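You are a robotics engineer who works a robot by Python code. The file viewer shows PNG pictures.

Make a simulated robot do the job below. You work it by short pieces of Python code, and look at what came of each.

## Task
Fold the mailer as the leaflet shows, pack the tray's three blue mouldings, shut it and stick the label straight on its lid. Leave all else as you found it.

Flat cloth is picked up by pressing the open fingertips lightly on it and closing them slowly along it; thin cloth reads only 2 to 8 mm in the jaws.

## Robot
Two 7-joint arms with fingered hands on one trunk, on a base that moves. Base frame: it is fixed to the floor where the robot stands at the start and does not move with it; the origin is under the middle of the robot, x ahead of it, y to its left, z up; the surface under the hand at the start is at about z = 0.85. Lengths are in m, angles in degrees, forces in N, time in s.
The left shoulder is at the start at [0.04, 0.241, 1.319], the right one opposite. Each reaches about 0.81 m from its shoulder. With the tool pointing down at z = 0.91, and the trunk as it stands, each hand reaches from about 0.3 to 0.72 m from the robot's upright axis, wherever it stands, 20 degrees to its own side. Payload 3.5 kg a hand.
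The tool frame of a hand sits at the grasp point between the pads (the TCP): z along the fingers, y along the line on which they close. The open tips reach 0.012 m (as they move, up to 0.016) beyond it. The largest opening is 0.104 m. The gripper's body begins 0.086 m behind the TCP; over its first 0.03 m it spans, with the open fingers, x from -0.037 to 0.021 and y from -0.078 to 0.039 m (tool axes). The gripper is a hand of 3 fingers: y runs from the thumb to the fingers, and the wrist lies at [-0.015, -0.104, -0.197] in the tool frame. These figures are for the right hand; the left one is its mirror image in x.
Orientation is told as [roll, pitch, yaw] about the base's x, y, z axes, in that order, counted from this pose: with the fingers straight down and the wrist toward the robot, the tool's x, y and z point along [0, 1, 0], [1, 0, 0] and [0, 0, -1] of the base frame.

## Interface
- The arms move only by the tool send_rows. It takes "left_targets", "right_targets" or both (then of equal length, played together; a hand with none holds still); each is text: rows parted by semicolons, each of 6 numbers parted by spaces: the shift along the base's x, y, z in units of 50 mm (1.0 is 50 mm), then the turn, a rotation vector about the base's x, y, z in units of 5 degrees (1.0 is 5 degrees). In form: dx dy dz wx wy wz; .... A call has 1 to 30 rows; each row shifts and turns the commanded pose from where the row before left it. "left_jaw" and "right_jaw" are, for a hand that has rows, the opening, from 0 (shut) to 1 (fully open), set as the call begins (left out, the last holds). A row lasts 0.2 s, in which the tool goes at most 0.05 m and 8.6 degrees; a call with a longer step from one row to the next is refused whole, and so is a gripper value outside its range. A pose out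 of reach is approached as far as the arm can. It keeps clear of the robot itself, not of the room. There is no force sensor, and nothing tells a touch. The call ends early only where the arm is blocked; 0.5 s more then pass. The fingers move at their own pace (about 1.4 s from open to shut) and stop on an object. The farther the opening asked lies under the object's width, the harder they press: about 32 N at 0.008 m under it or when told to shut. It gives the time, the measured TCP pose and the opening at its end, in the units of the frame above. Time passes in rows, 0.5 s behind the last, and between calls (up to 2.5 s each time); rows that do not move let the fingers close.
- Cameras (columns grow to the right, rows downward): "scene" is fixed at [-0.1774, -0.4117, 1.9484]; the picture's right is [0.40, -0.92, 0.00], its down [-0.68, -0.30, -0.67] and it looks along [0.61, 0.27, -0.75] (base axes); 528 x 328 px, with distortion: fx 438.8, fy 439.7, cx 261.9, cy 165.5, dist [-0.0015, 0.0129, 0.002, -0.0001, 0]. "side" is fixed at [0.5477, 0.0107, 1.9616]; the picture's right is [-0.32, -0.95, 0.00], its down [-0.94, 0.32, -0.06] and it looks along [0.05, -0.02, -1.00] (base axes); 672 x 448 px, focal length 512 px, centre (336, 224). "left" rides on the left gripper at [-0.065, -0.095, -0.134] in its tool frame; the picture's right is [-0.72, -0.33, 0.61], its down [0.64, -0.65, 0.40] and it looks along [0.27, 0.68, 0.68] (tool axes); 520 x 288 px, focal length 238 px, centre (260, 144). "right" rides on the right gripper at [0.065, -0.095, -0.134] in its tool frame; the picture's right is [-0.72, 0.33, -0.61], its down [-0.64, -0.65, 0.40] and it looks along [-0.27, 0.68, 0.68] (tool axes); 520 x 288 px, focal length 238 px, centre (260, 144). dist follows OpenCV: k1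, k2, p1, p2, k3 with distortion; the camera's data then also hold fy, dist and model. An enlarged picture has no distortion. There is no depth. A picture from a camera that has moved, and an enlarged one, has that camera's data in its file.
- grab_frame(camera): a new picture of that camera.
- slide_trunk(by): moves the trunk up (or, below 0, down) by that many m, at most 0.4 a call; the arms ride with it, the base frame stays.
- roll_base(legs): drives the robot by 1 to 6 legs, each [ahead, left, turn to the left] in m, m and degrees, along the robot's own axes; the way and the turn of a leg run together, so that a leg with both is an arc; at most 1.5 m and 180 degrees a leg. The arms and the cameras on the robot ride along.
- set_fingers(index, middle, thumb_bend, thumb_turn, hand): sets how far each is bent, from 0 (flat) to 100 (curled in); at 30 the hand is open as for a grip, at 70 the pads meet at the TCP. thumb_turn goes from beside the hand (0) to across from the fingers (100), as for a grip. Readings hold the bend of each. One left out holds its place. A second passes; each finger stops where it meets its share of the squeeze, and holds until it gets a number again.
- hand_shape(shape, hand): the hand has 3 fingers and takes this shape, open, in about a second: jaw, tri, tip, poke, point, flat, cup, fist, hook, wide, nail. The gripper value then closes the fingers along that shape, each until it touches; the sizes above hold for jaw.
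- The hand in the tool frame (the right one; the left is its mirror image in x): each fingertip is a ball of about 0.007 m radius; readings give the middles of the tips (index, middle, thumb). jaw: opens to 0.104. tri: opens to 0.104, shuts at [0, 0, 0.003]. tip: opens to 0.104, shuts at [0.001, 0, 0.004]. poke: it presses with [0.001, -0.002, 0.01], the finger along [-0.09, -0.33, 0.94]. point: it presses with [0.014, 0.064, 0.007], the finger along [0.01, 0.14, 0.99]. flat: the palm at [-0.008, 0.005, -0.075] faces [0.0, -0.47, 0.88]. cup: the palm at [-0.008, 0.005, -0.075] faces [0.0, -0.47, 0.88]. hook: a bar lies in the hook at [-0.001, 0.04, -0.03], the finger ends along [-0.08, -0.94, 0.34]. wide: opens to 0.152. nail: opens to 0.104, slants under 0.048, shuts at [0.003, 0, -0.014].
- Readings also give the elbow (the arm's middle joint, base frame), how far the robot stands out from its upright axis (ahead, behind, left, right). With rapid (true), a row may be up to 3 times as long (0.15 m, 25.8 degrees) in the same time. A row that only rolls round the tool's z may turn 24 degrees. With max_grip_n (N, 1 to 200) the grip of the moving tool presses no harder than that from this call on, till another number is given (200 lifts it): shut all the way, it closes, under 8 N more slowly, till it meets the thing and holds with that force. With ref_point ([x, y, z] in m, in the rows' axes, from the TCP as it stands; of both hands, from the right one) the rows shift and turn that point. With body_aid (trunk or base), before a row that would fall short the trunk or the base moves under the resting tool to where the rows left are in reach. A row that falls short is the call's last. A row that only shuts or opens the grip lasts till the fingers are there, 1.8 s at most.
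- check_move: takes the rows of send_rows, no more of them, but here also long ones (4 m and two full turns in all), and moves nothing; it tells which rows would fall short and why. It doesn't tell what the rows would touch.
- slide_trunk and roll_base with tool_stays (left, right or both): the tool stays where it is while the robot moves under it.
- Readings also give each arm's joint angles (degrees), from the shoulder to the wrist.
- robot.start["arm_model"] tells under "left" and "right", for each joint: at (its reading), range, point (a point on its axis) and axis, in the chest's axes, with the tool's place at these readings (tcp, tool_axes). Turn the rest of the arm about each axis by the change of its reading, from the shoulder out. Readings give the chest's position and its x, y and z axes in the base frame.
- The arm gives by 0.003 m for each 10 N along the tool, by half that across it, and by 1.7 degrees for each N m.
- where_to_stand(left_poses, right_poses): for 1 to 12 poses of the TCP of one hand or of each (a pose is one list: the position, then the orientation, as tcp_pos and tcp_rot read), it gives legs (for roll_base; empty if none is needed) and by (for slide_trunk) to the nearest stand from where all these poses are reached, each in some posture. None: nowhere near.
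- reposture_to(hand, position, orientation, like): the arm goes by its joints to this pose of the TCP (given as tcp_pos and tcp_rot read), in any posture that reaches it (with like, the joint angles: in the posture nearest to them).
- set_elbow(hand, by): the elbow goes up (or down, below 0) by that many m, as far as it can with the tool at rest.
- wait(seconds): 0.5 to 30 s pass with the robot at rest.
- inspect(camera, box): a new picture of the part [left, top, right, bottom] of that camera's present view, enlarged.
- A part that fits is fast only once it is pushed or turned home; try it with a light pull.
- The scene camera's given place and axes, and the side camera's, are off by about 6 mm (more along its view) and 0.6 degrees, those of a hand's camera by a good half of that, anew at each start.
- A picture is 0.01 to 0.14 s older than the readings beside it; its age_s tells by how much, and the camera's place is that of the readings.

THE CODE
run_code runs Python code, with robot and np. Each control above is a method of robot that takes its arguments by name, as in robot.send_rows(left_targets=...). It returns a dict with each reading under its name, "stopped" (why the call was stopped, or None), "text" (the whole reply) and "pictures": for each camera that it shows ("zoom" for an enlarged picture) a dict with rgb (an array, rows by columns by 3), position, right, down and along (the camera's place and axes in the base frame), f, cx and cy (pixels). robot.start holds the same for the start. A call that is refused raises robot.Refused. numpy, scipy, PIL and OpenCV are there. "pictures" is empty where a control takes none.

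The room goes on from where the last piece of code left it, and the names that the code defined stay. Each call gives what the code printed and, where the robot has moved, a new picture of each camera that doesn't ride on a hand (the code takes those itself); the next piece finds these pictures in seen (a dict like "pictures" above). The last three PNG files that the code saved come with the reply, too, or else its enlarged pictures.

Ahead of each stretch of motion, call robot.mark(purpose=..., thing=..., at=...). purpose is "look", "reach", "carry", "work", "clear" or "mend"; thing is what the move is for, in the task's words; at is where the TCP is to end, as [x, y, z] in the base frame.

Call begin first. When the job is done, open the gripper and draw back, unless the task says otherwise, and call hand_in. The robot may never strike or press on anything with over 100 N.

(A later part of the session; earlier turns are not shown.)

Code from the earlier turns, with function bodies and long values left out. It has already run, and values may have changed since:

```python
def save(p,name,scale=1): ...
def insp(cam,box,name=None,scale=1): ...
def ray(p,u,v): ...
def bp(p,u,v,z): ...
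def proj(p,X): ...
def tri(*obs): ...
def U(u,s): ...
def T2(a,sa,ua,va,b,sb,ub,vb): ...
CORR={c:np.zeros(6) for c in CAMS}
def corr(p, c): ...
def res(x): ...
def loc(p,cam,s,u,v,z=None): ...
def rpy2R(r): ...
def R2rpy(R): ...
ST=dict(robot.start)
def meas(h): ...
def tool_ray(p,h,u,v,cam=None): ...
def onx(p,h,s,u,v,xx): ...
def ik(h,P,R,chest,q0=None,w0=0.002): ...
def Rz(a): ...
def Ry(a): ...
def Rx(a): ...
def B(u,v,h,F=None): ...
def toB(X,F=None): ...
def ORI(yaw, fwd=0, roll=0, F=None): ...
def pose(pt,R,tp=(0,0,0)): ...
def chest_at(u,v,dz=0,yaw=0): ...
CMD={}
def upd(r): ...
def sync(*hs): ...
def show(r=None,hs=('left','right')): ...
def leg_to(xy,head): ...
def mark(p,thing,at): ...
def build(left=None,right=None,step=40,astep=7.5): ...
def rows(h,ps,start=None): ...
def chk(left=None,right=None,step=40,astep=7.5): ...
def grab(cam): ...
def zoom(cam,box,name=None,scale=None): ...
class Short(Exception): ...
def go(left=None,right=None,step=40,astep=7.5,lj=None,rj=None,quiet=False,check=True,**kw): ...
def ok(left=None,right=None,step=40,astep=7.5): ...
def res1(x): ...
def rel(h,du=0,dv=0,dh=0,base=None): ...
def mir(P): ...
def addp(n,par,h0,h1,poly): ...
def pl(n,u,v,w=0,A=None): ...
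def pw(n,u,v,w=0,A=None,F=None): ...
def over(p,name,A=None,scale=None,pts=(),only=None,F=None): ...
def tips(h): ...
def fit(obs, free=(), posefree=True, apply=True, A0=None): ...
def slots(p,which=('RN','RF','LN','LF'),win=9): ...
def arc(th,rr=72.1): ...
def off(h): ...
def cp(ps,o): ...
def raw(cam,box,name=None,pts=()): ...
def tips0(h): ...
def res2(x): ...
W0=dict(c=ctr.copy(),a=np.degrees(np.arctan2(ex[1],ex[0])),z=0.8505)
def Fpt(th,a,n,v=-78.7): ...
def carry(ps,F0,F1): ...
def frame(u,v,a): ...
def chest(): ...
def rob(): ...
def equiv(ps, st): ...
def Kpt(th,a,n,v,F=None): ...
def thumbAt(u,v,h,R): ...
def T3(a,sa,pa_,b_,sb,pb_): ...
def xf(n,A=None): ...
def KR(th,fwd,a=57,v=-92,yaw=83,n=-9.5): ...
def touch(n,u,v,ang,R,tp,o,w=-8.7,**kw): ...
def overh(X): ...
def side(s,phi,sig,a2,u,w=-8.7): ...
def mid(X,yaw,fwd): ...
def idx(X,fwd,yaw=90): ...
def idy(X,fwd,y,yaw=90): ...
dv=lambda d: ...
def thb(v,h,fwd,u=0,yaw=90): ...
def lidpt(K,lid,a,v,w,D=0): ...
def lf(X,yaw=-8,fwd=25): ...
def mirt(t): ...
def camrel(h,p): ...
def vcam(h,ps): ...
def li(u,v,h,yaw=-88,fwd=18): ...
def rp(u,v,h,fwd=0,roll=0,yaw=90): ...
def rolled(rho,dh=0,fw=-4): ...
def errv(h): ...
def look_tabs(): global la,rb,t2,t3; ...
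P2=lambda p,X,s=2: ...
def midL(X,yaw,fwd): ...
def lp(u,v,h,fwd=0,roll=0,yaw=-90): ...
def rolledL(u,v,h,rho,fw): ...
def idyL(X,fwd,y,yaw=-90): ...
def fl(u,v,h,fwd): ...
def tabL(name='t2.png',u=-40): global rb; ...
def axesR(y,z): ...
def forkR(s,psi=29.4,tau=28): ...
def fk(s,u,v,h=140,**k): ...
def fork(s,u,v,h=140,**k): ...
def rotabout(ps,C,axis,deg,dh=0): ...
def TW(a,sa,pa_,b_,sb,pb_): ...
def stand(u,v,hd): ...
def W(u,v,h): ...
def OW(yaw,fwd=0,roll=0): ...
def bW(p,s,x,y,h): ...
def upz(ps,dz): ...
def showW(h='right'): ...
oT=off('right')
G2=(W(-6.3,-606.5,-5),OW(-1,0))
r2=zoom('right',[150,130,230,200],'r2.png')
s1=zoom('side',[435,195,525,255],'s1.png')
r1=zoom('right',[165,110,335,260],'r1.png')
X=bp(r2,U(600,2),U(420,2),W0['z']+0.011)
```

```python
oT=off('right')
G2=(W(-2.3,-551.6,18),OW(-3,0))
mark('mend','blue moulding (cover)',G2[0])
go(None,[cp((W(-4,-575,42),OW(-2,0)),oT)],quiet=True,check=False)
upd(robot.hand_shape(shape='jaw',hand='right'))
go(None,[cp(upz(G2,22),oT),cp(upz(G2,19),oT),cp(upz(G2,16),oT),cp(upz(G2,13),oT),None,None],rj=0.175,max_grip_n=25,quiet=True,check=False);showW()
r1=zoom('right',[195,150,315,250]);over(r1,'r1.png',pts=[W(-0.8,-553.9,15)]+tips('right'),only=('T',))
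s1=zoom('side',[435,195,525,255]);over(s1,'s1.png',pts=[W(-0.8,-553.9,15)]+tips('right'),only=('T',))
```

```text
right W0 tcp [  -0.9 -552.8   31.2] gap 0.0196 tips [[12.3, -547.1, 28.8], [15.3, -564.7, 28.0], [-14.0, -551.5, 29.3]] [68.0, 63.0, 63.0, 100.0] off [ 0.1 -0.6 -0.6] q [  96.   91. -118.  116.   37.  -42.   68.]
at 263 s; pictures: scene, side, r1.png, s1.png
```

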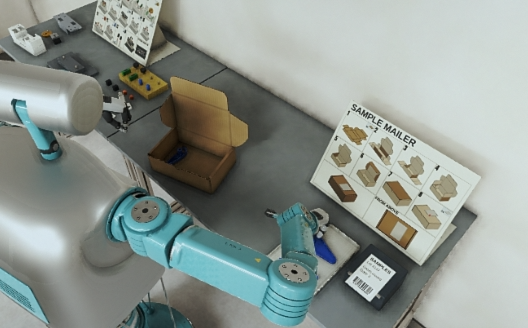

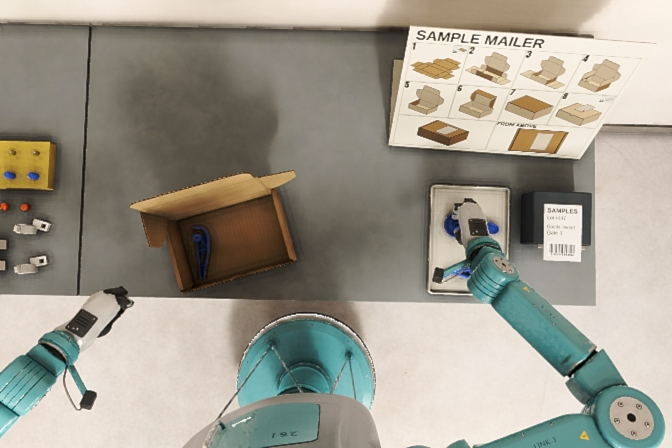

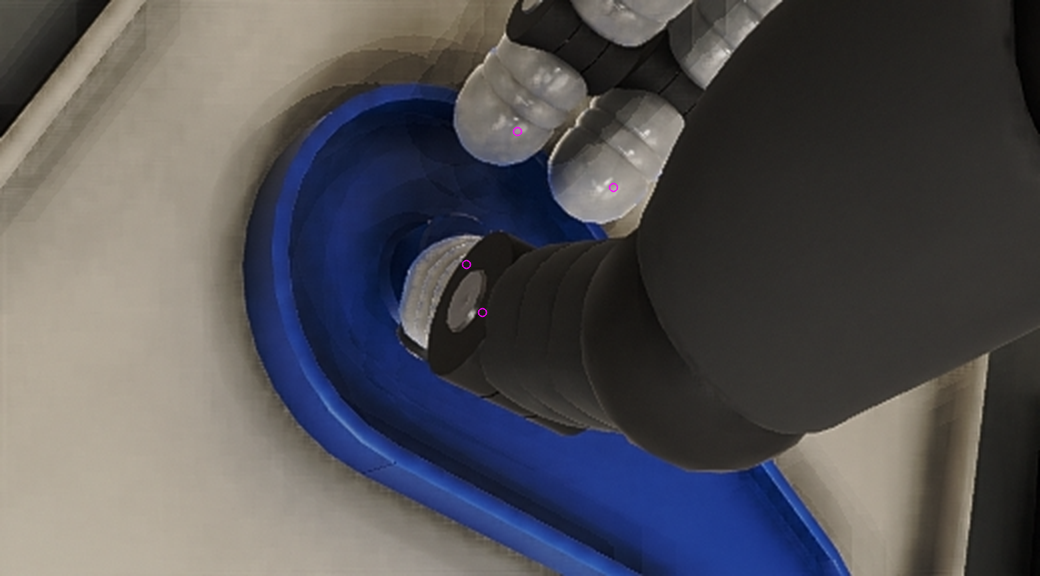

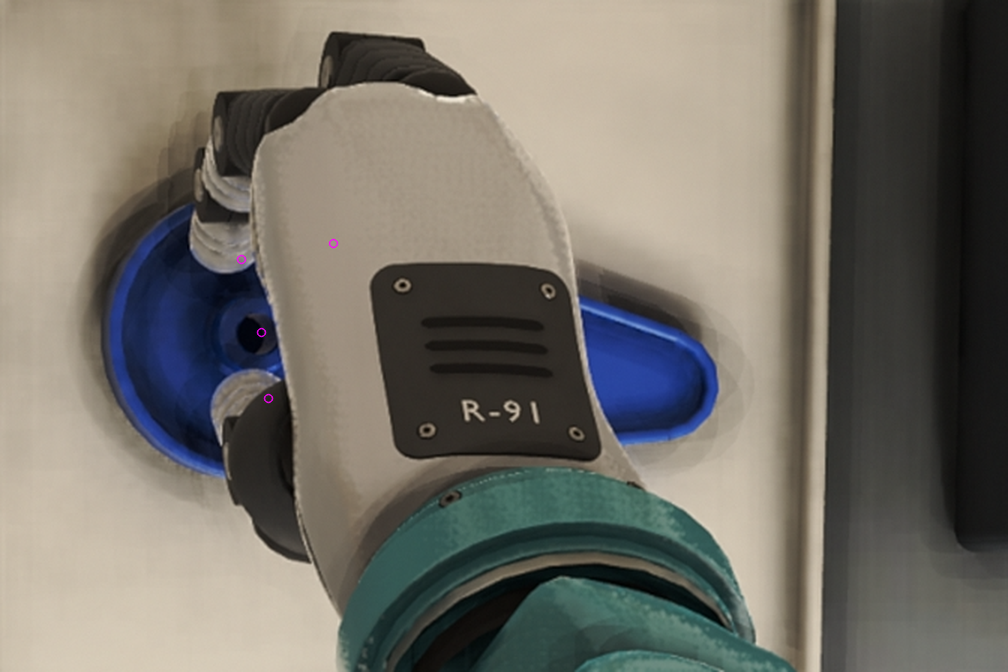

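```python
import inspect as _i, linecache
showW('right')
bs=W(-0.8,-553.9,15)
ps=zoom('side',[435,195,525,255]); over(ps,'s1.png',only=['x'],pts=[bs]+tips('right'))
pr=grab('right'); over(pr,'r1.png',only=['x'],pts=[bs]+tips('right'))
print(proj(pr,bs))
x,y=proj(pr,bs)
pz=zoom('right',[x-65,max(0,y-36),x+65,min(288,y+36)]); over(pz,'r2.png',only=['x'],pts=[bs]+tips('right'))
```

```text
right W0 tcp [  -0.9 -552.8   31.2] gap 0.0196 tips [[12.3, -547.1, 28.8], [15.3, -564.7, 28.0], [-14.0, -551.5, 29.3]] [68.0, 63.0, 63.0, 100.0] off [ 0.1 -0.6 -0.6] q [  96.   91. -118.  116.   37.  -42.   68.]
[245.4460139  195.83247776]
at 266 s; pictures: s1.png, r1.png, r2.png
```

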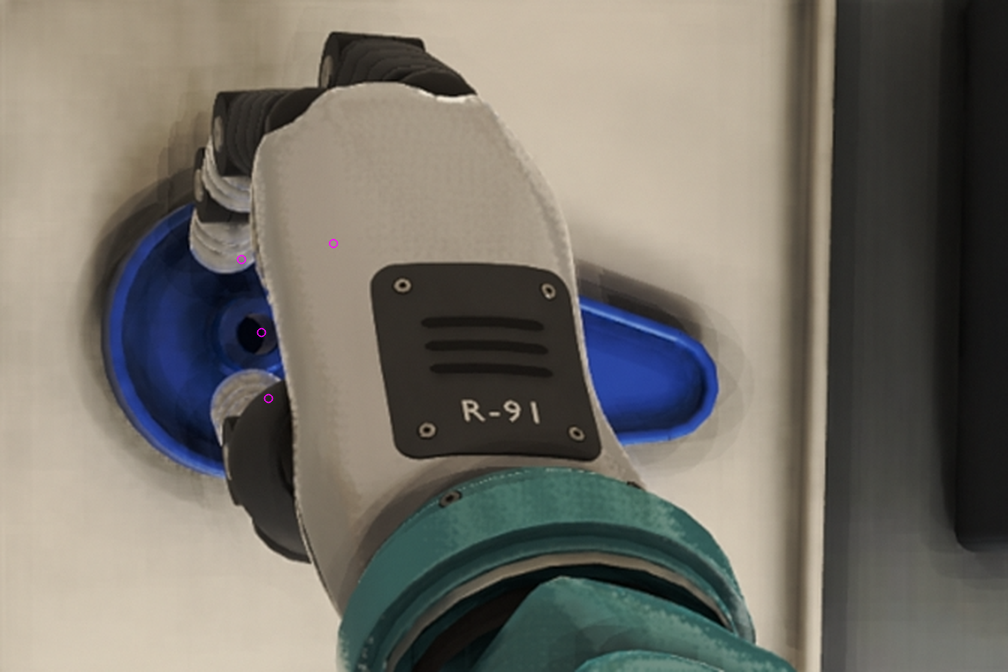

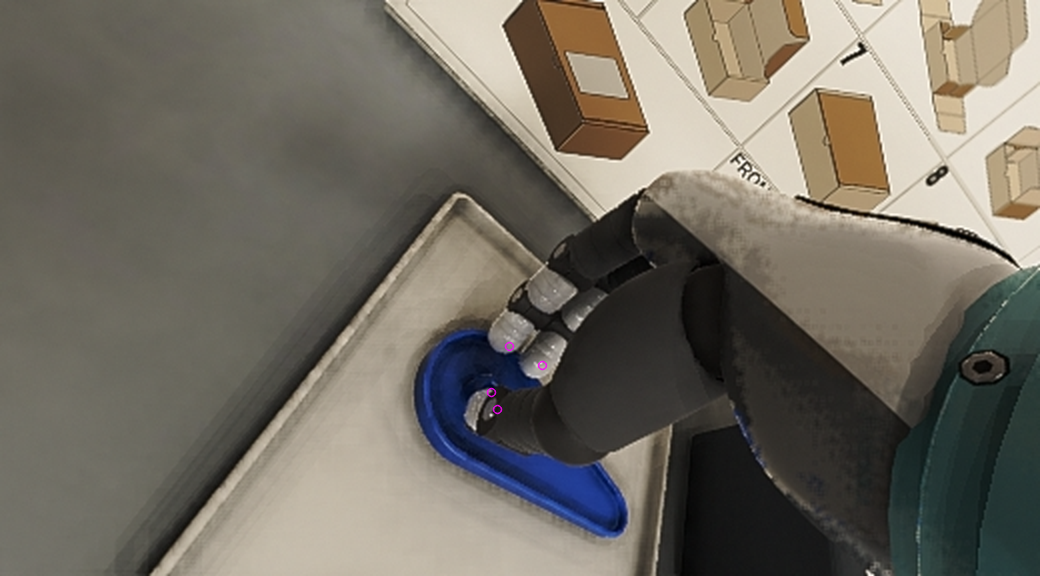

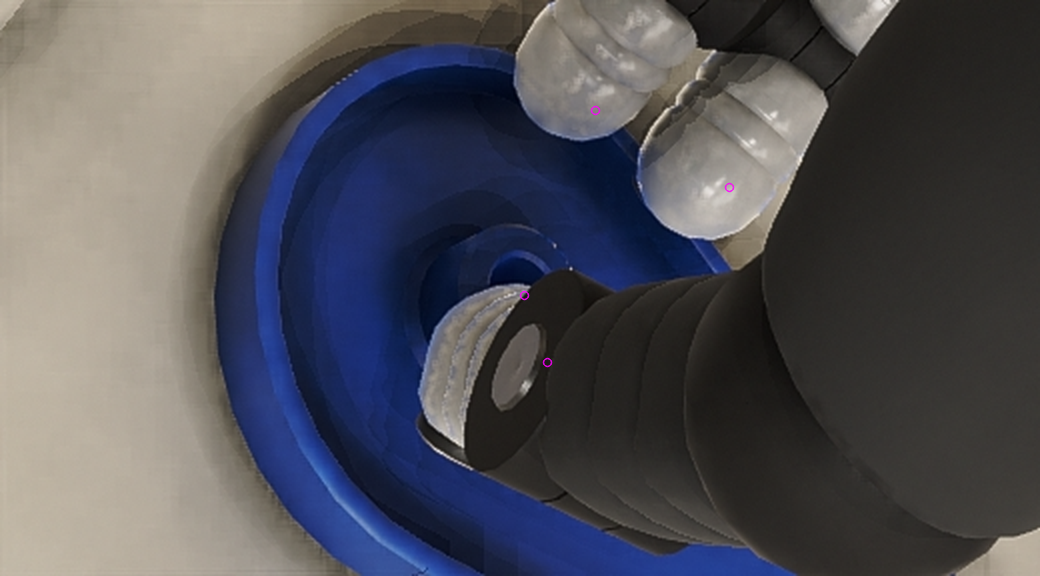

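```python
tp=[np.array(t) for t in ST['right_fingertips']]
for fw,ro in [(0,0),(-2,0),(2,0),(0,2),(0,-2)]:
    R=OW(-3,fw,ro);print(fw,ro,[round(float((R@t)[2]*1000),1) for t in tp])
print(tp)
```

```text
0 0 [-2.5, -3.3, -1.8]
-2 0 [-2.9, -3.9, -1.3]
2 0 [-2.1, -2.7, -2.3]
0 2 [-2.3, -3.7, -1.8]
0 -2 [-2.7, -2.9, -1.8]
[array([0.0064, 0.0128, 0.0025]), array([-0.0111,  0.0168,  0.0033]), array([ 0.0006, -0.0132,  0.0018])]
at 266 s; pictures: none, as the robot has not moved
```

```python
R=OW(-2,2.5,-2)
print([round(float((R@t)[2]*1000),1) for t in tp])
o=off('right')
tgt=W(-3.4,-556.1,17.0)
mark('reach','blue cover moulding',tgt)
go(right=[cp((W(-3.4,-556.1,26),R),o),cp((tgt,R),o)],step=5,quiet=True)
showW('right')
ps=zoom('side',[435,195,525,255]); over(ps,'s1.png',only=['x'],pts=[bs]+tips('right'))
pr=grab('right');x,y=proj(pr,bs)
pz=zoom('right',[x-65,max(0,y-36),x+65,min(288,y+36)]); over(pz,'r2.png',only=['x'],pts=[bs]+tips('right'))
```

```text
[-2.2, -2.2, -2.4]
right W0 tcp [  -3.3 -555.8   19.3] gap 0.0181 tips [[12.9, -549.8, 15.1], [13.8, -567.9, 16.4], [-19.9, -554.8, 14.6]] [63.0, 63.0, 63.0, 100.0] off [ 0.3 -0.4  1.7] q [  94.   90. -120.  117.   28.  -42.   74.]
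at 269 s; pictures: scene, side, s1.png, r2.png
```

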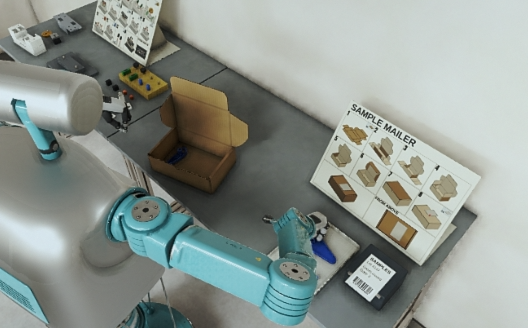

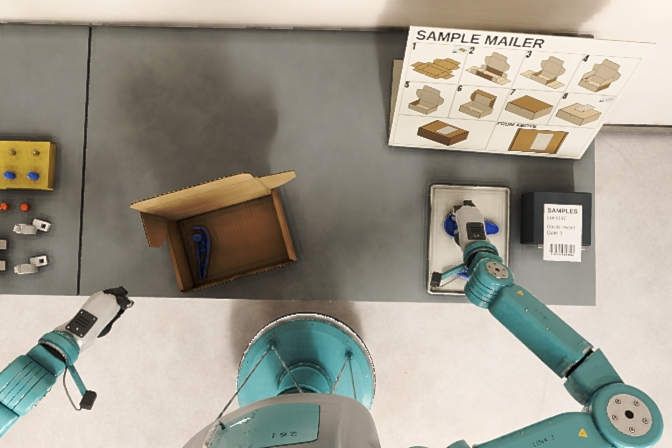

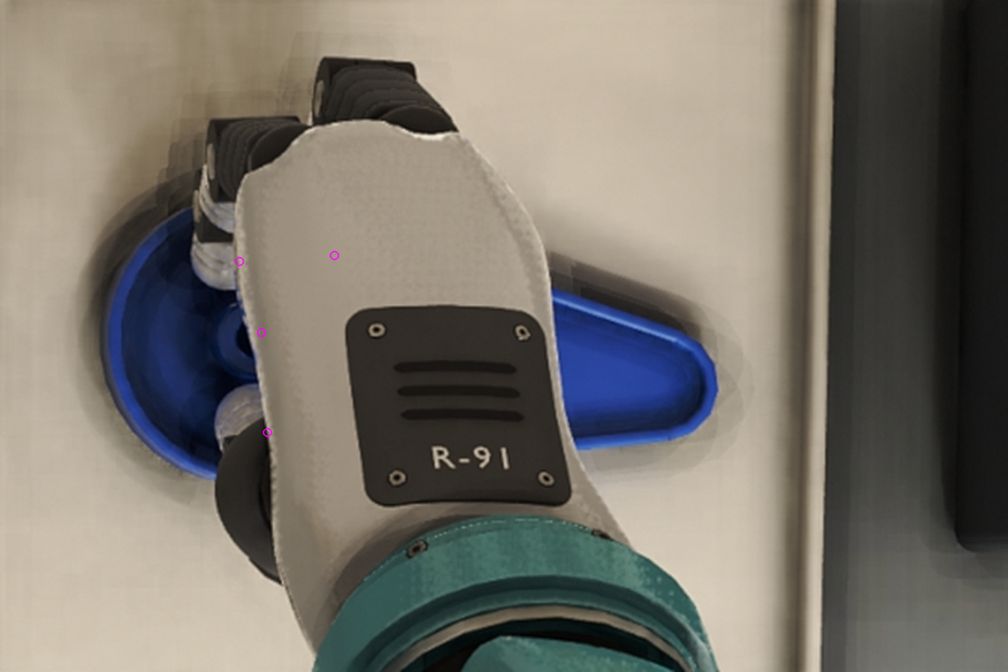

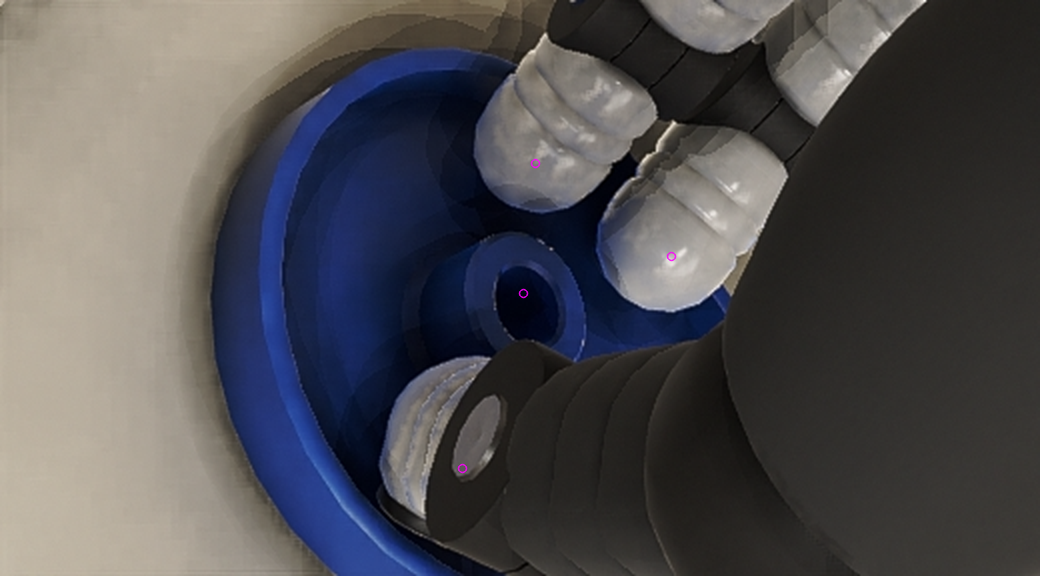

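```python
go(right=[upz(CMD['right'],0.0018) if False else rel('right',0.6,0,1.8)],step=3,quiet=True)
showW('right');print(errv('right'))
pr=grab('right');x,y=proj(pr,bs)
pz=zoom('right',[x-65,max(0,y-36),x+65,min(288,y+36)]); over(pz,'r2.png',only=['x'],pts=[bs]+tips('right'))
```

```text
right W0 tcp [  -2.8 -555.7   19.7] gap 0.0169 tips [[13.4, -549.8, 15.4], [14.3, -567.8, 16.7], [-19.4, -554.7, 15.0]] [63.0, 63.0, 64.0, 100.0] off [ 0.2 -0.4  0.3] q [  94.   90. -120.  117.   29.  -42.   74.]
(array([ 0.2, -0.4,  0.3]), array([-0. ,  0.2, -0. ]))
at 272 s; pictures: scene, side, r2.png
```

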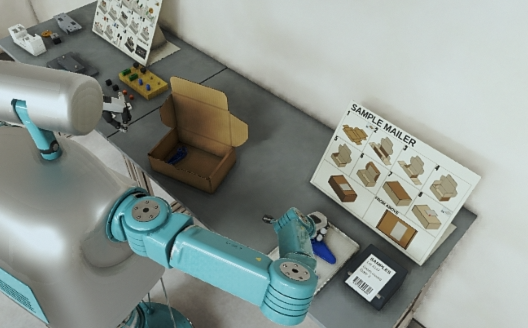

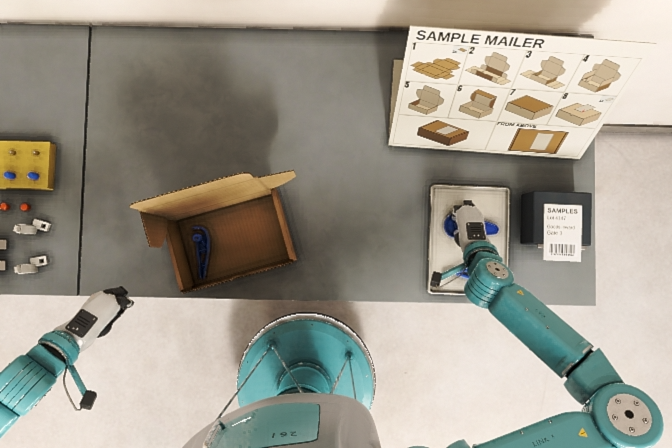

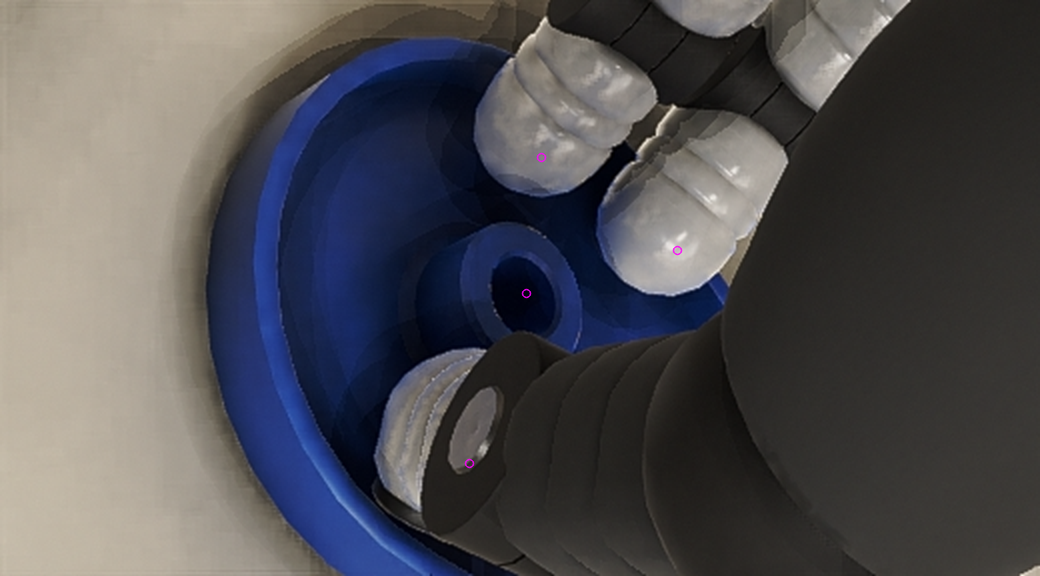

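```python
p1=rel('right',0,0,1.0)
go(right=[p1],step=3,quiet=True,rj=0,max_grip_n=25)
upd(robot.wait(seconds=1.0))
showW('right');print(errv('right'))
pr=grab('right');x,y=proj(pr,bs)
pz=zoom('right',[x-65,max(0,y-36),x+65,min(288,y+36)]); over(pz,'r2.png',only=['x'],pts=[bs]+tips('right'))
ps=zoom('side',[435,195,525,255]); over(ps,'s1.png',only=['x'],pts=[bs]+tips('right'))
```

```text
right W0 tcp [  -3.8 -554.6   23.2] gap 0.0018 tips [[1.2, -548.4, 20.3], [2.3, -565.7, 21.1], [-8.7, -555.8, 21.7]] [71.0, 70.0, 69.0, 100.0] off [-0.3  1.   2.8] q [  94.   90. -120.  117.   29.  -42.   73.]
(array([-0.4,  1. ,  2.8]), array([-0.1, -0.2,  0.1]))
at 277 s; pictures: scene, side, r2.png, s1.png
```

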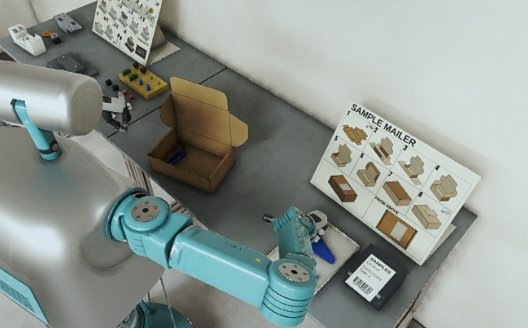

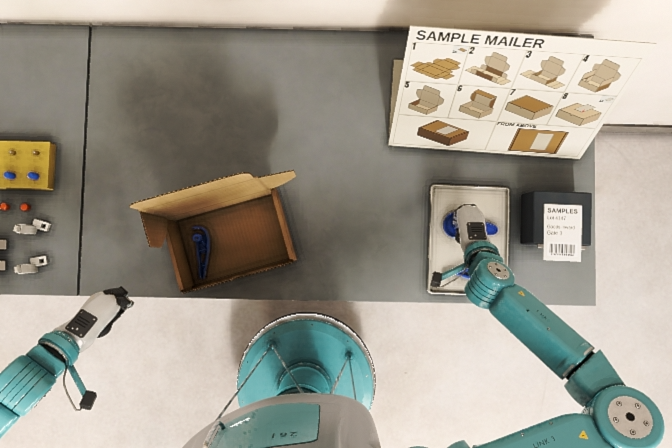

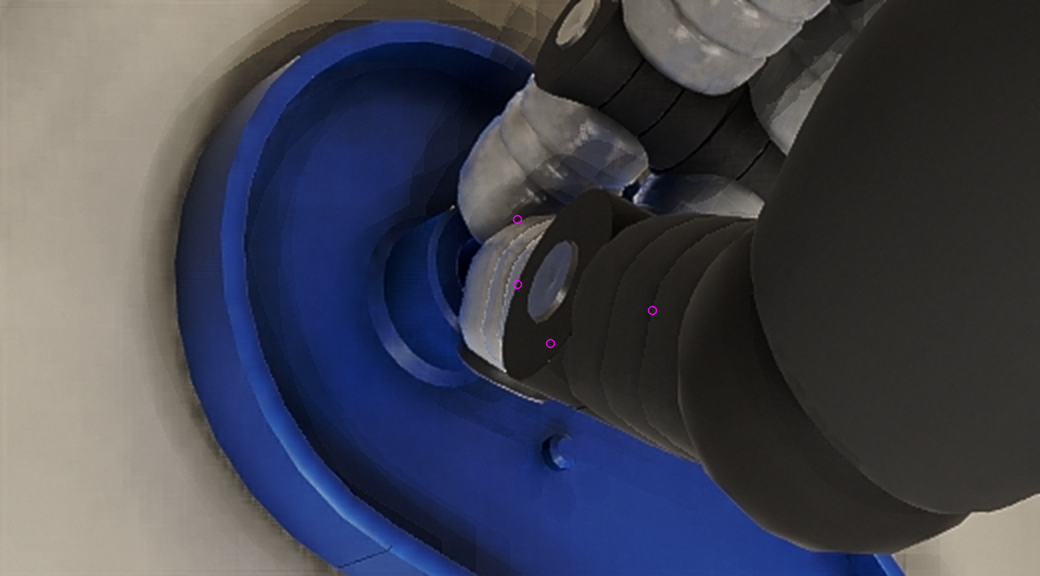

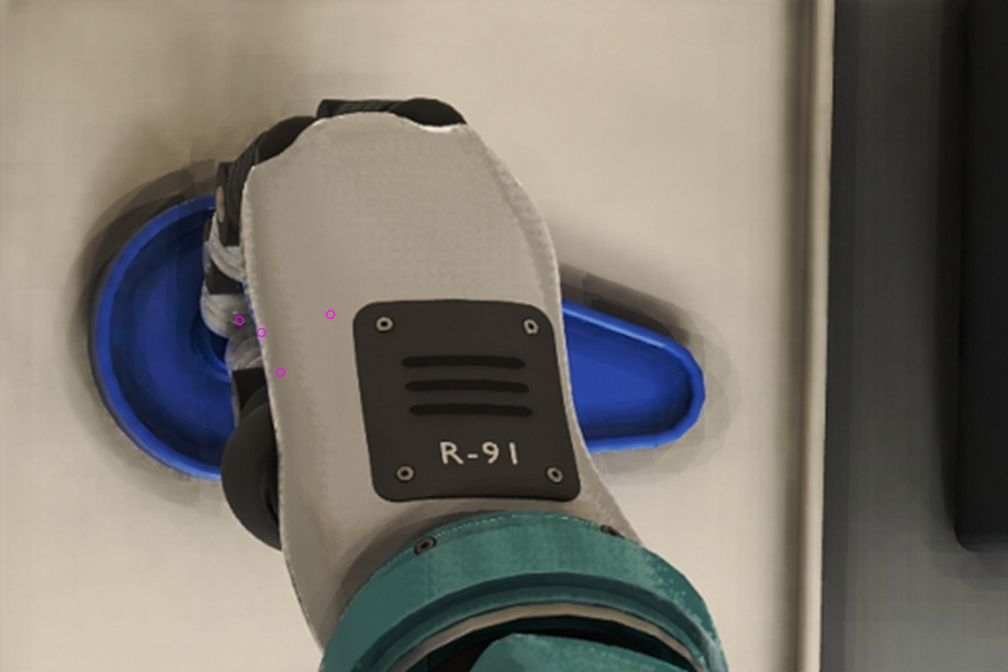

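```python
ks=sorted([k for k in linecache.cache if k.startswith('code')],key=lambda s:int(s[4:]))
import os;print(os.getcwd())
r1=zoom('right',[195,150,335,280],'r1.png')
r2=zoom('right',[200,170,250,225],'r2.png')
sc=zoom('scene',[290,205,370,275],'s2.png')
```

```text
/workdir/runs/start0
at 280 s; pictures: r1.png, r2.png, s2.png
```

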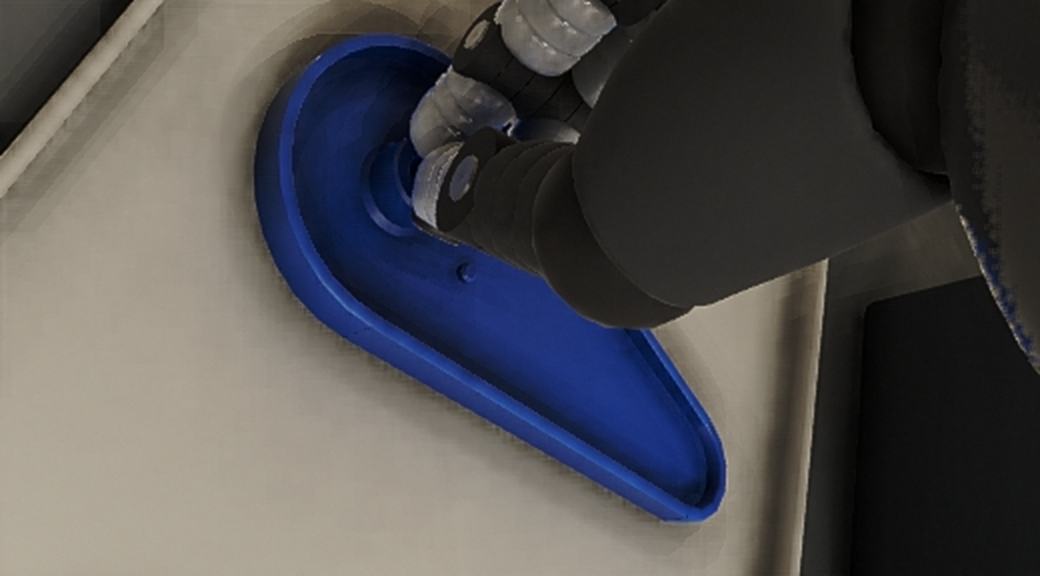

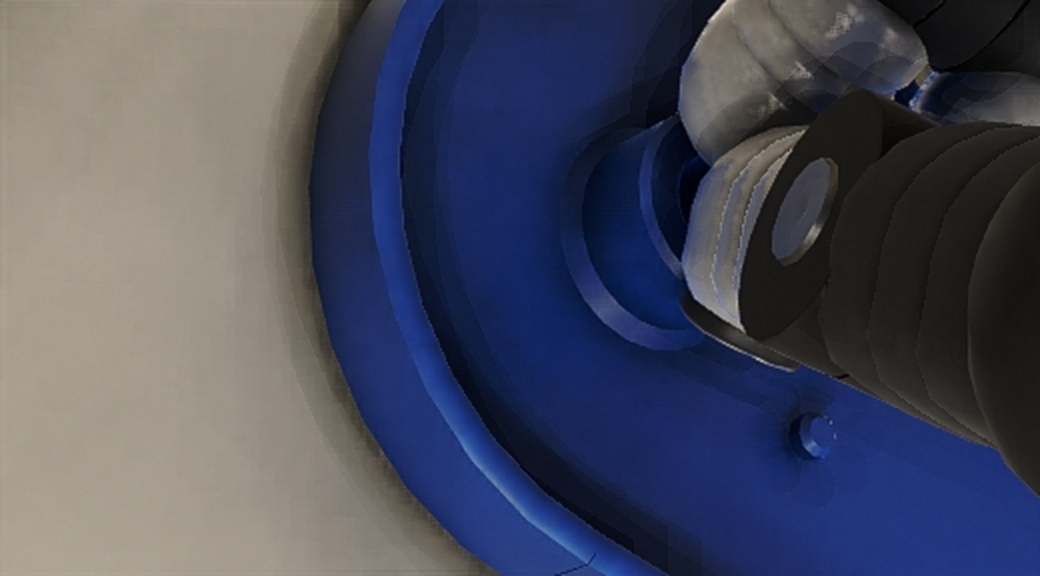

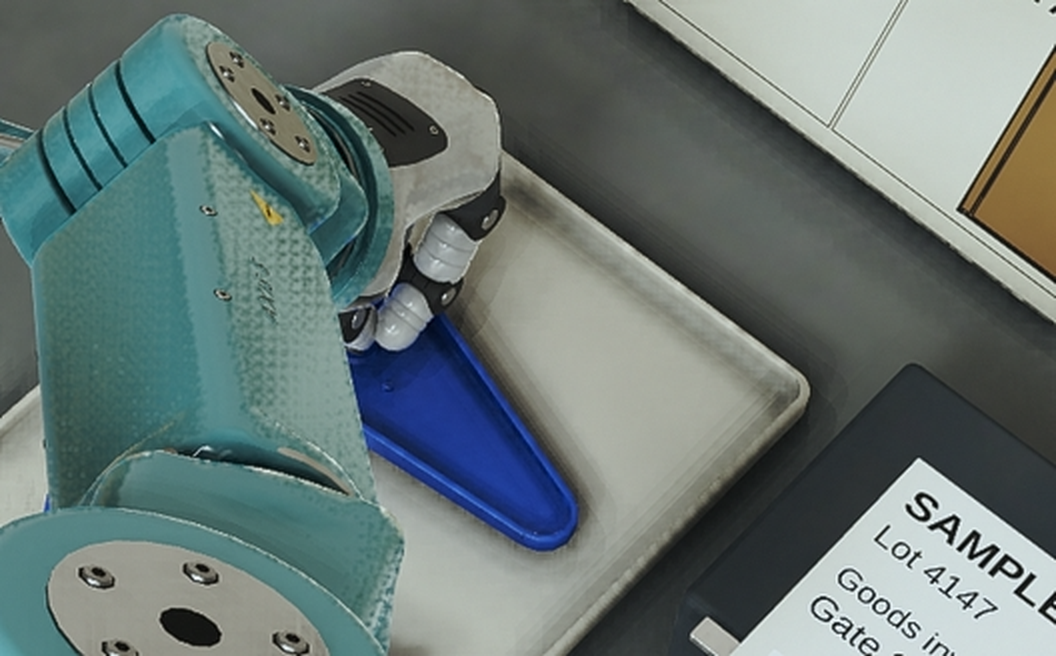

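```python
oT=np.array([0.0001,-0.0006,-0.0006])
mark('mend','blue moulding (cover)',W(-4,-578,-3))
go(right=[cp((W(-4,-560,36),OW(-4,0)),oT),cp((W(-4,-578,34),OW(-6,0)),oT)],step=20,quiet=True,check=False)
upd(robot.hand_shape(shape='nail',hand='right'))
go(right=[cp((W(-4,-578,28),OW(-6,0)),oT),cp((W(-4,-578,22),OW(-6,0)),oT),cp((W(-4,-578,18),OW(-6,0)),oT),None,None],rj=0.53,quiet=True,check=False);showW();print(ST['right_fingertips'])
r1=zoom('right',[165,100,335,280],'r1.png');s1=zoom('side',[435,195,525,255],'s1.png');sc=zoom('scene',[285,205,365,275],'s2.png')
```

```text
right W0 tcp [  -4.2 -577.6   19.7] gap 0.0565 tips [[21.4, -579.9, 29.6], [-8.9, -586.2, 68.9], [-32.9, -573.3, 26.8]] [63.0, 94.0, 38.0, 100.0] off [ 0.1 -0.1  1.1] q [  93.   92. -118.  114.   36.  -40.   70.]
[[0.0004, 0.0257, -0.0099], [-0.0088, -0.0038, -0.0492], [0.0013, -0.029, -0.0071]]
at 286 s; pictures: scene, side, r1.png, s1.png, s2.png
```

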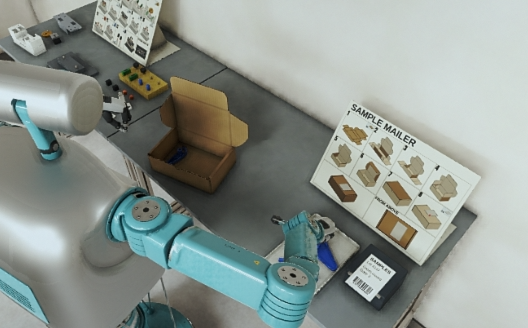

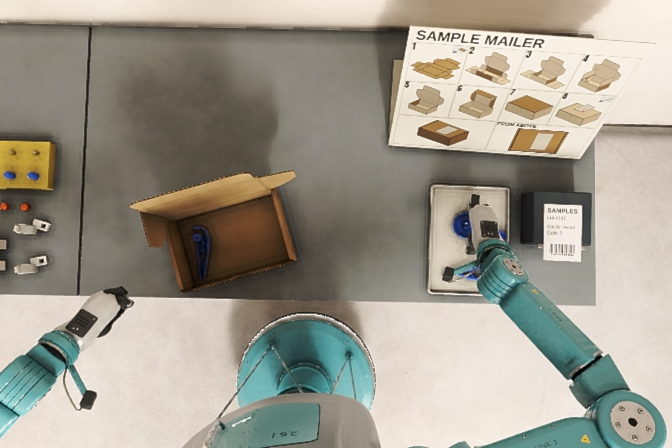

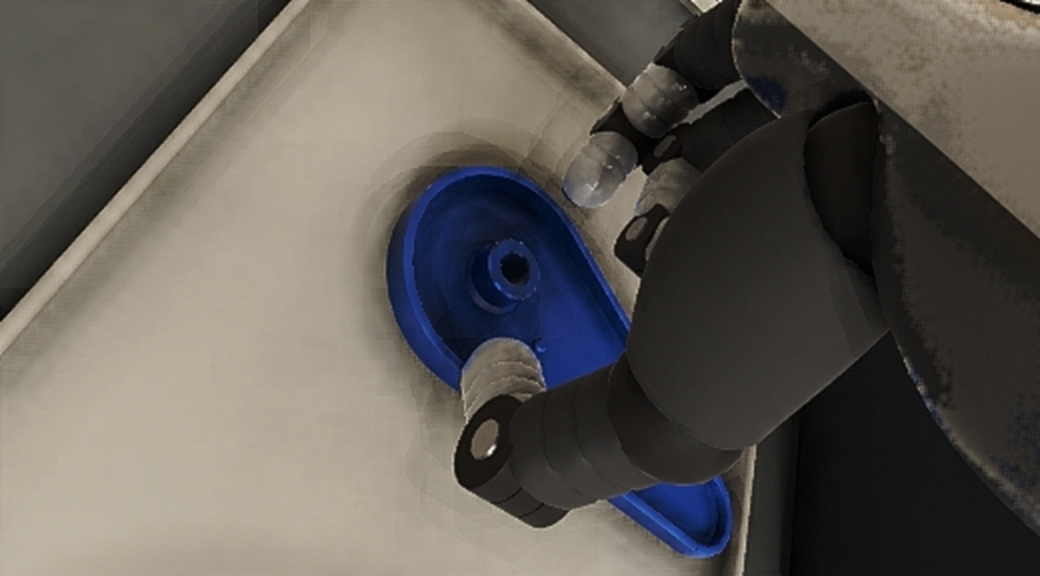

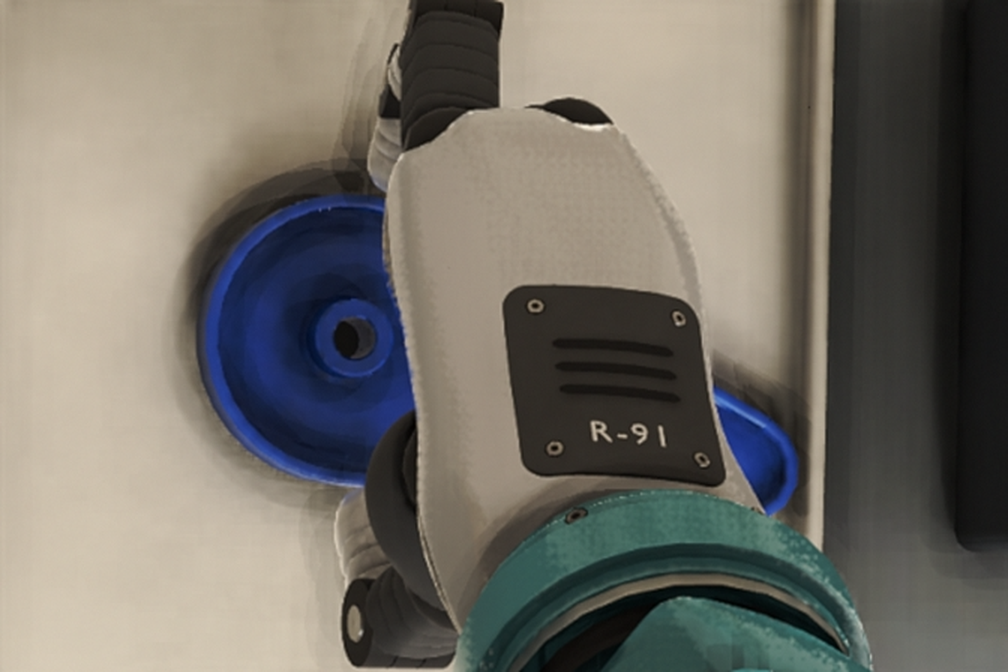

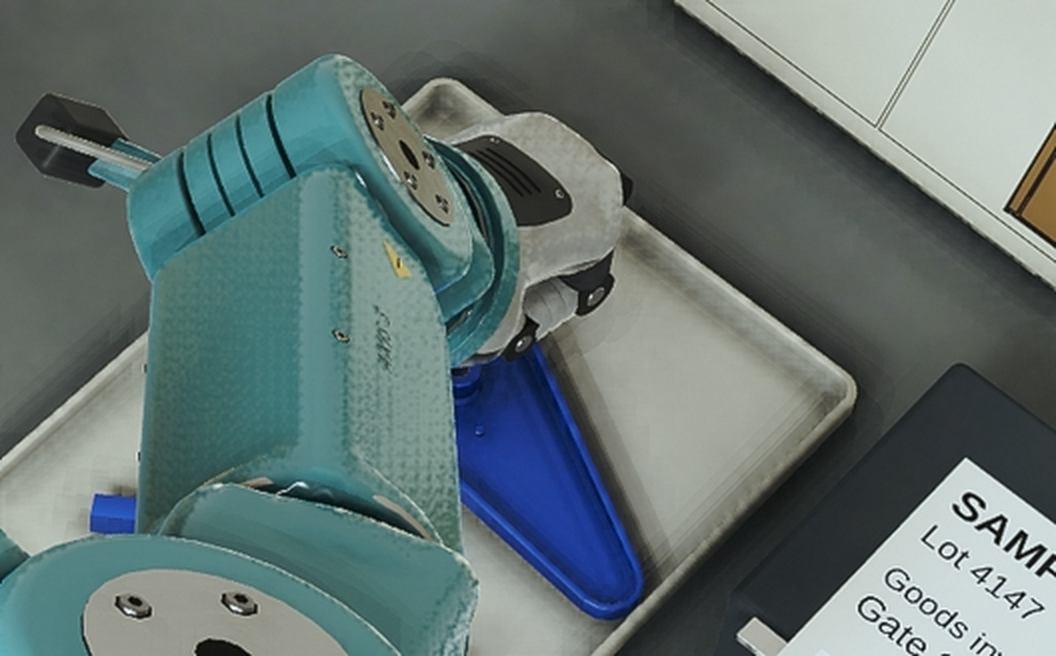

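```python
r=robot.grab_frame(camera='left');print([k for k in r]);upd(r);showW();print(ST['right_fingertips'])
pl=corr(r['pictures']['left'],CORR['left']);over(pl,'l1.png',pts=tips('right'),only=['x']);print(proj(pl,tips('right')[0]))
print('boss',TW(s1,1.5,(352,338),r1,2,(514,268)),'tail',bW(s1,1.5,796,470,11),bW(r1,2,722,545,11))
r2=zoom('right',[235,140,295,185],'r2.png')
r3=zoom('right',[215,190,285,270],'r3.png')
```

```text
['stopped', 'text', 'taken', 'pictures']
right W0 tcp [  -4.2 -577.6   19.7] gap 0.0565 tips [[21.4, -579.9, 29.6], [-8.9, -586.2, 68.9], [-32.9, -573.3, 26.8]] [63.0, 94.0, 38.0, 100.0] off [ 0.1 -0.1  1.1] q [  93.   92. -118.  114.   36.  -40.   70.]
[[0.0004, 0.0257, -0.0099], [-0.0088, -0.0038, -0.0492], [0.0013, -0.029, -0.0071]]
[ 417.82247113 -123.47751998]
boss (array([  -2.4, -571.8,   16.6]), 1.8) tail [ -27.5 -657.3   11. ] [ -33.1 -656.1   11. ]
at 289 s; pictures: l1.png, r2.png, r3.png
```

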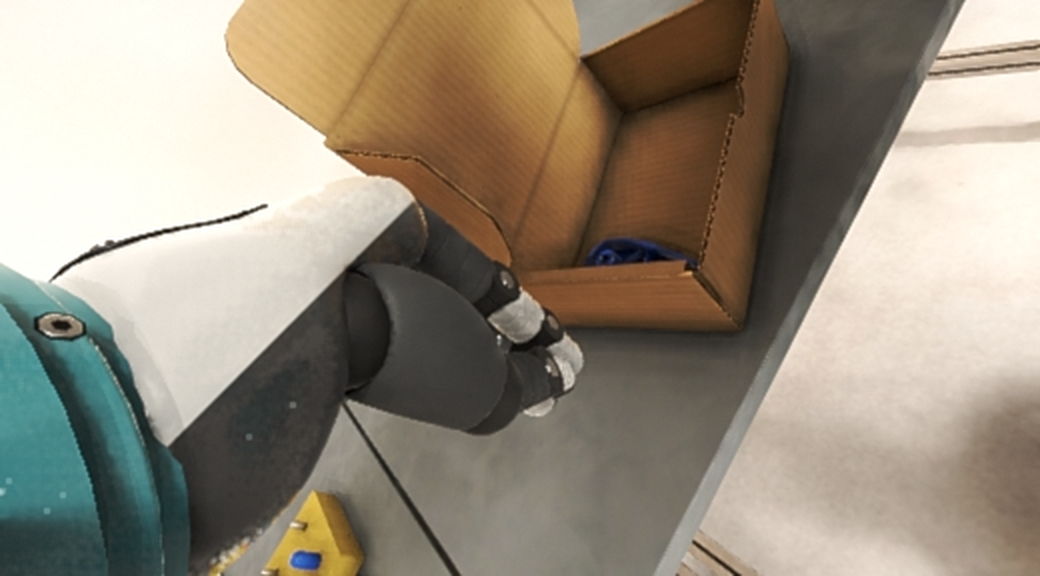

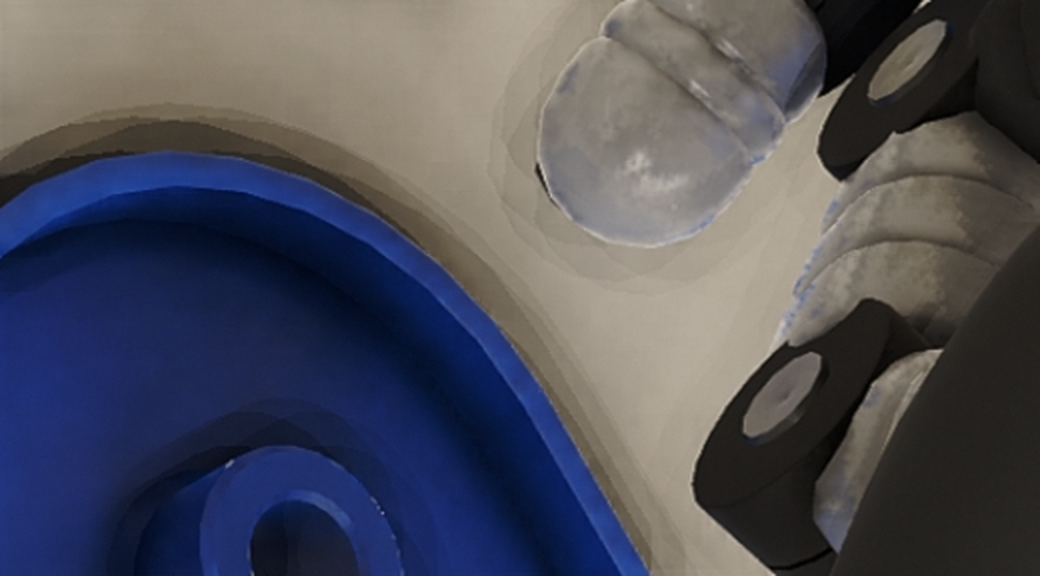

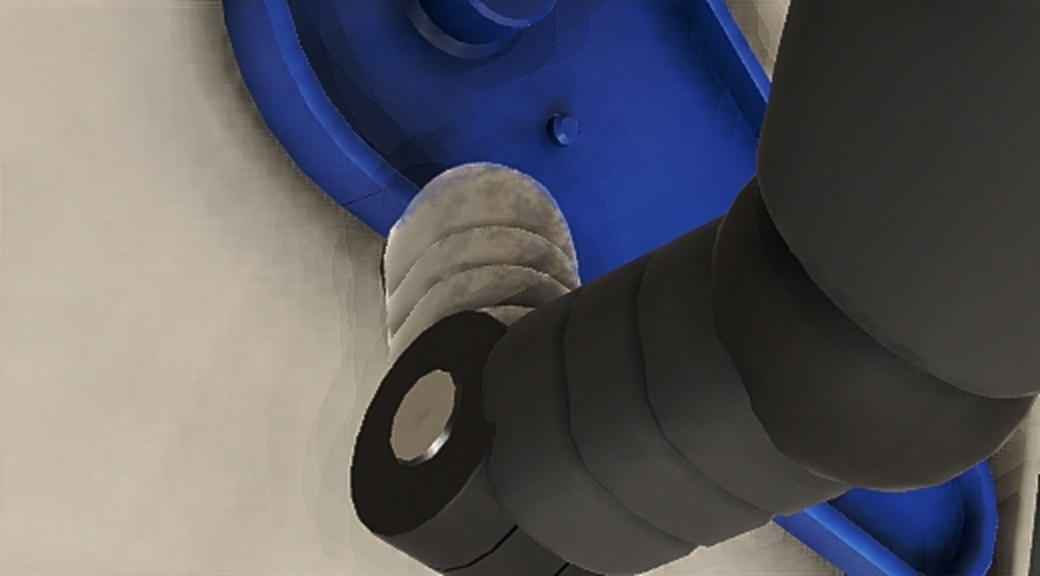

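```python
P,R=meas('right')
def ray(p,s,x,y):
    x=U(x,s);y=U(y,s)
    return p['position'],p['along']+p['right']*(x-p['cx'])/p['f']+p['down']*(y-p['cy'])/p['f']
def inTool(p,s,x,y,X0):
    c,d=ray(p,s,x,y);c=R.T@(c-P);d=R.T@d;t=(X0/1000-c[0])/d[0];return np.round((c+t*d)*1000,1),round(t*1000,1)
for X0 in(-2,0,2,4):
    print(X0,'index ball',inTool(r2,2,646,140,X0),'thumb ball',inTool(r3,2,482,255,X0),'thumb joint',inTool(r3,2,425,415,X0+8),'index joint',inTool(r1,2,603,112,X0+8))
print(r2['f'],r3['f'])
for h in(25,28,31): print(h,bW(s1,1.5,372,522,h),bW(s1,1.5,355,620,h+12),bW(s1,1.5,403,155,h))
```

```text
-2 index ball (array([-2. , 40.8, -3. ]), 204.2) thumb ball (array([ -2. , -31.7,  -4.9]), 153.5) thumb joint (array([  6. , -53.1, -21.9]), 125.2) index joint (array([ 6. , 50.6, -8.6]), 205.0)
0 index ball (array([ 0. , 36.6, -7. ]), 198.2) thumb ball (array([  0. , -33.7,  -8.7]), 149.0) thumb joint (array([  8. , -54.6, -25.7]), 121.0) index joint (array([  8. ,  45.6, -12.9]), 198.1)
2 index ball (array([  2. ,  32.5, -10.9]), 192.1) thumb ball (array([  2. , -35.6, -12.6]), 144.4) thumb joint (array([ 10. , -56.2, -29.6]), 116.8) index joint (array([ 10. ,  40.5, -17.2]), 191.2)
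4 index ball (array([  4. ,  28.4, -14.9]), 186.1) thumb ball (array([  4. , -37.6, -16.5]), 139.9) thumb joint (array([ 12. , -57.7, -33.4]), 112.6) index joint (array([ 12. ,  35.5, -21.5]), 184.3)
1522.7 856.5
Traceback (most recent call last):
  File "code168", line 10, in <module>
    for h in(25,28,31): print(h,bW(s1,1.5,372,522,h),bW(s1,1.5,355,620,h+12),bW(s1,1.5,403,155,h))
                                ~~^^^^^^^^^^^^^^^^^^
  File "code143", line 3, in bW
    def bW(p,s,x,y,h): return np.round(toB(bp(p,U(x,s),U(y,s),W0['z']+h/1000),W0),1)
                                           ~~^^^^^^^^^^^^^^^^^^^^^^^^^^^^^^^^
  File "code4", line 13, in bp
    o,w=ray(p,u,v); return o+w*(z-o[2])/w[2]
        ~~~^^^^^^^
TypeError: ray() missing 1 required positional argument: 'y'
at 289 s; pictures: none, as the robot has not moved
```

```python
src=linecache.cache['code4'][2];print(''.join(src[:16]))
i=[k for k,l in enumerate(src) if l.startswith('def ray')][0]
j=i+1
while src[j].startswith(' '): j+=1
exec(''.join(src[i:j]))
for h in(25,28,31): print(h,bW(s1,1.5,372,522,h),bW(s1,1.5,355,620,h+17),bW(s1,1.5,403,155,h))
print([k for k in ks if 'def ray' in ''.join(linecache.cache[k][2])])
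```

```text
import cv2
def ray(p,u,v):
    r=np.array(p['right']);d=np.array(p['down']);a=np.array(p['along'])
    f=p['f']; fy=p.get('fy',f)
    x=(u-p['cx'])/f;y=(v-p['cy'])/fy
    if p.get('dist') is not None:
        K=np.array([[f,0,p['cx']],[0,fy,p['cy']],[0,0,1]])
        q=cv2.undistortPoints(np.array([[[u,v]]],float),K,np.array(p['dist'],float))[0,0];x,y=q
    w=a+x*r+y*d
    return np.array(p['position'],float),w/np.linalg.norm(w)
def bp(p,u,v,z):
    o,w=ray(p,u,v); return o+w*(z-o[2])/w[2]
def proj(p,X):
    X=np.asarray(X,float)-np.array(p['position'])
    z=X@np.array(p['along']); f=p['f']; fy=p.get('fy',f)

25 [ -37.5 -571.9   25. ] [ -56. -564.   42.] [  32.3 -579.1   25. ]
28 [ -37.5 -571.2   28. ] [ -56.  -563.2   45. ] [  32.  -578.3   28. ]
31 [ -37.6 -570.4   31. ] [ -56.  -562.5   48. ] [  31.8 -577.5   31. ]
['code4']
at 289 s; pictures: none, as the robot has not moved
```

```python
bs_s=bW(s1,1.5,352,338,14.5);print(bs_s,bW(r1,2,514,268,14.5))
oT=off('right')
Rn=OW(-12,0)
mark('mend','blue moulding (cover)',W(-4,-576,2))
go(right=[cp((W(-4,-576,15),Rn),oT),cp((W(-4,-576,12),Rn),oT),None,None,None],rj=0.22,quiet=True,check=False);showW();print(ST['right_fingertips'])
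bs=W(-2.4,-571.8,14.5)
r1=zoom('right',[205,135,305,235]);over(r1,'r1.png',pts=[bs]+tips('right'),only=['x'])
s1=zoom('side',[435,195,525,255]);over(s1,'s1.png',pts=[bs]+tips('right'),only=['x'])
```

```text
[  -2.  -571.5   14.5] [  -1.2 -573.8   14.5]
right W0 tcp [  -4.9 -575.7    9.7] gap 0.0233 tips [[12.2, -576.2, 23.8], [-10.4, -583.9, 57.1], [-24.2, -569.4, 25.6]] [72.0, 93.0, 50.0, 100.0] off [-0.7  0.4 -1.2] q [  92.   90. -119.  114.   32.  -44.   80.]
[[0.0031, 0.0168, -0.0141], [-0.0089, -0.0037, -0.0474], [0.0023, -0.0202, -0.0159]]
at 291 s; pictures: scene, side, r1.png, s1.png
```

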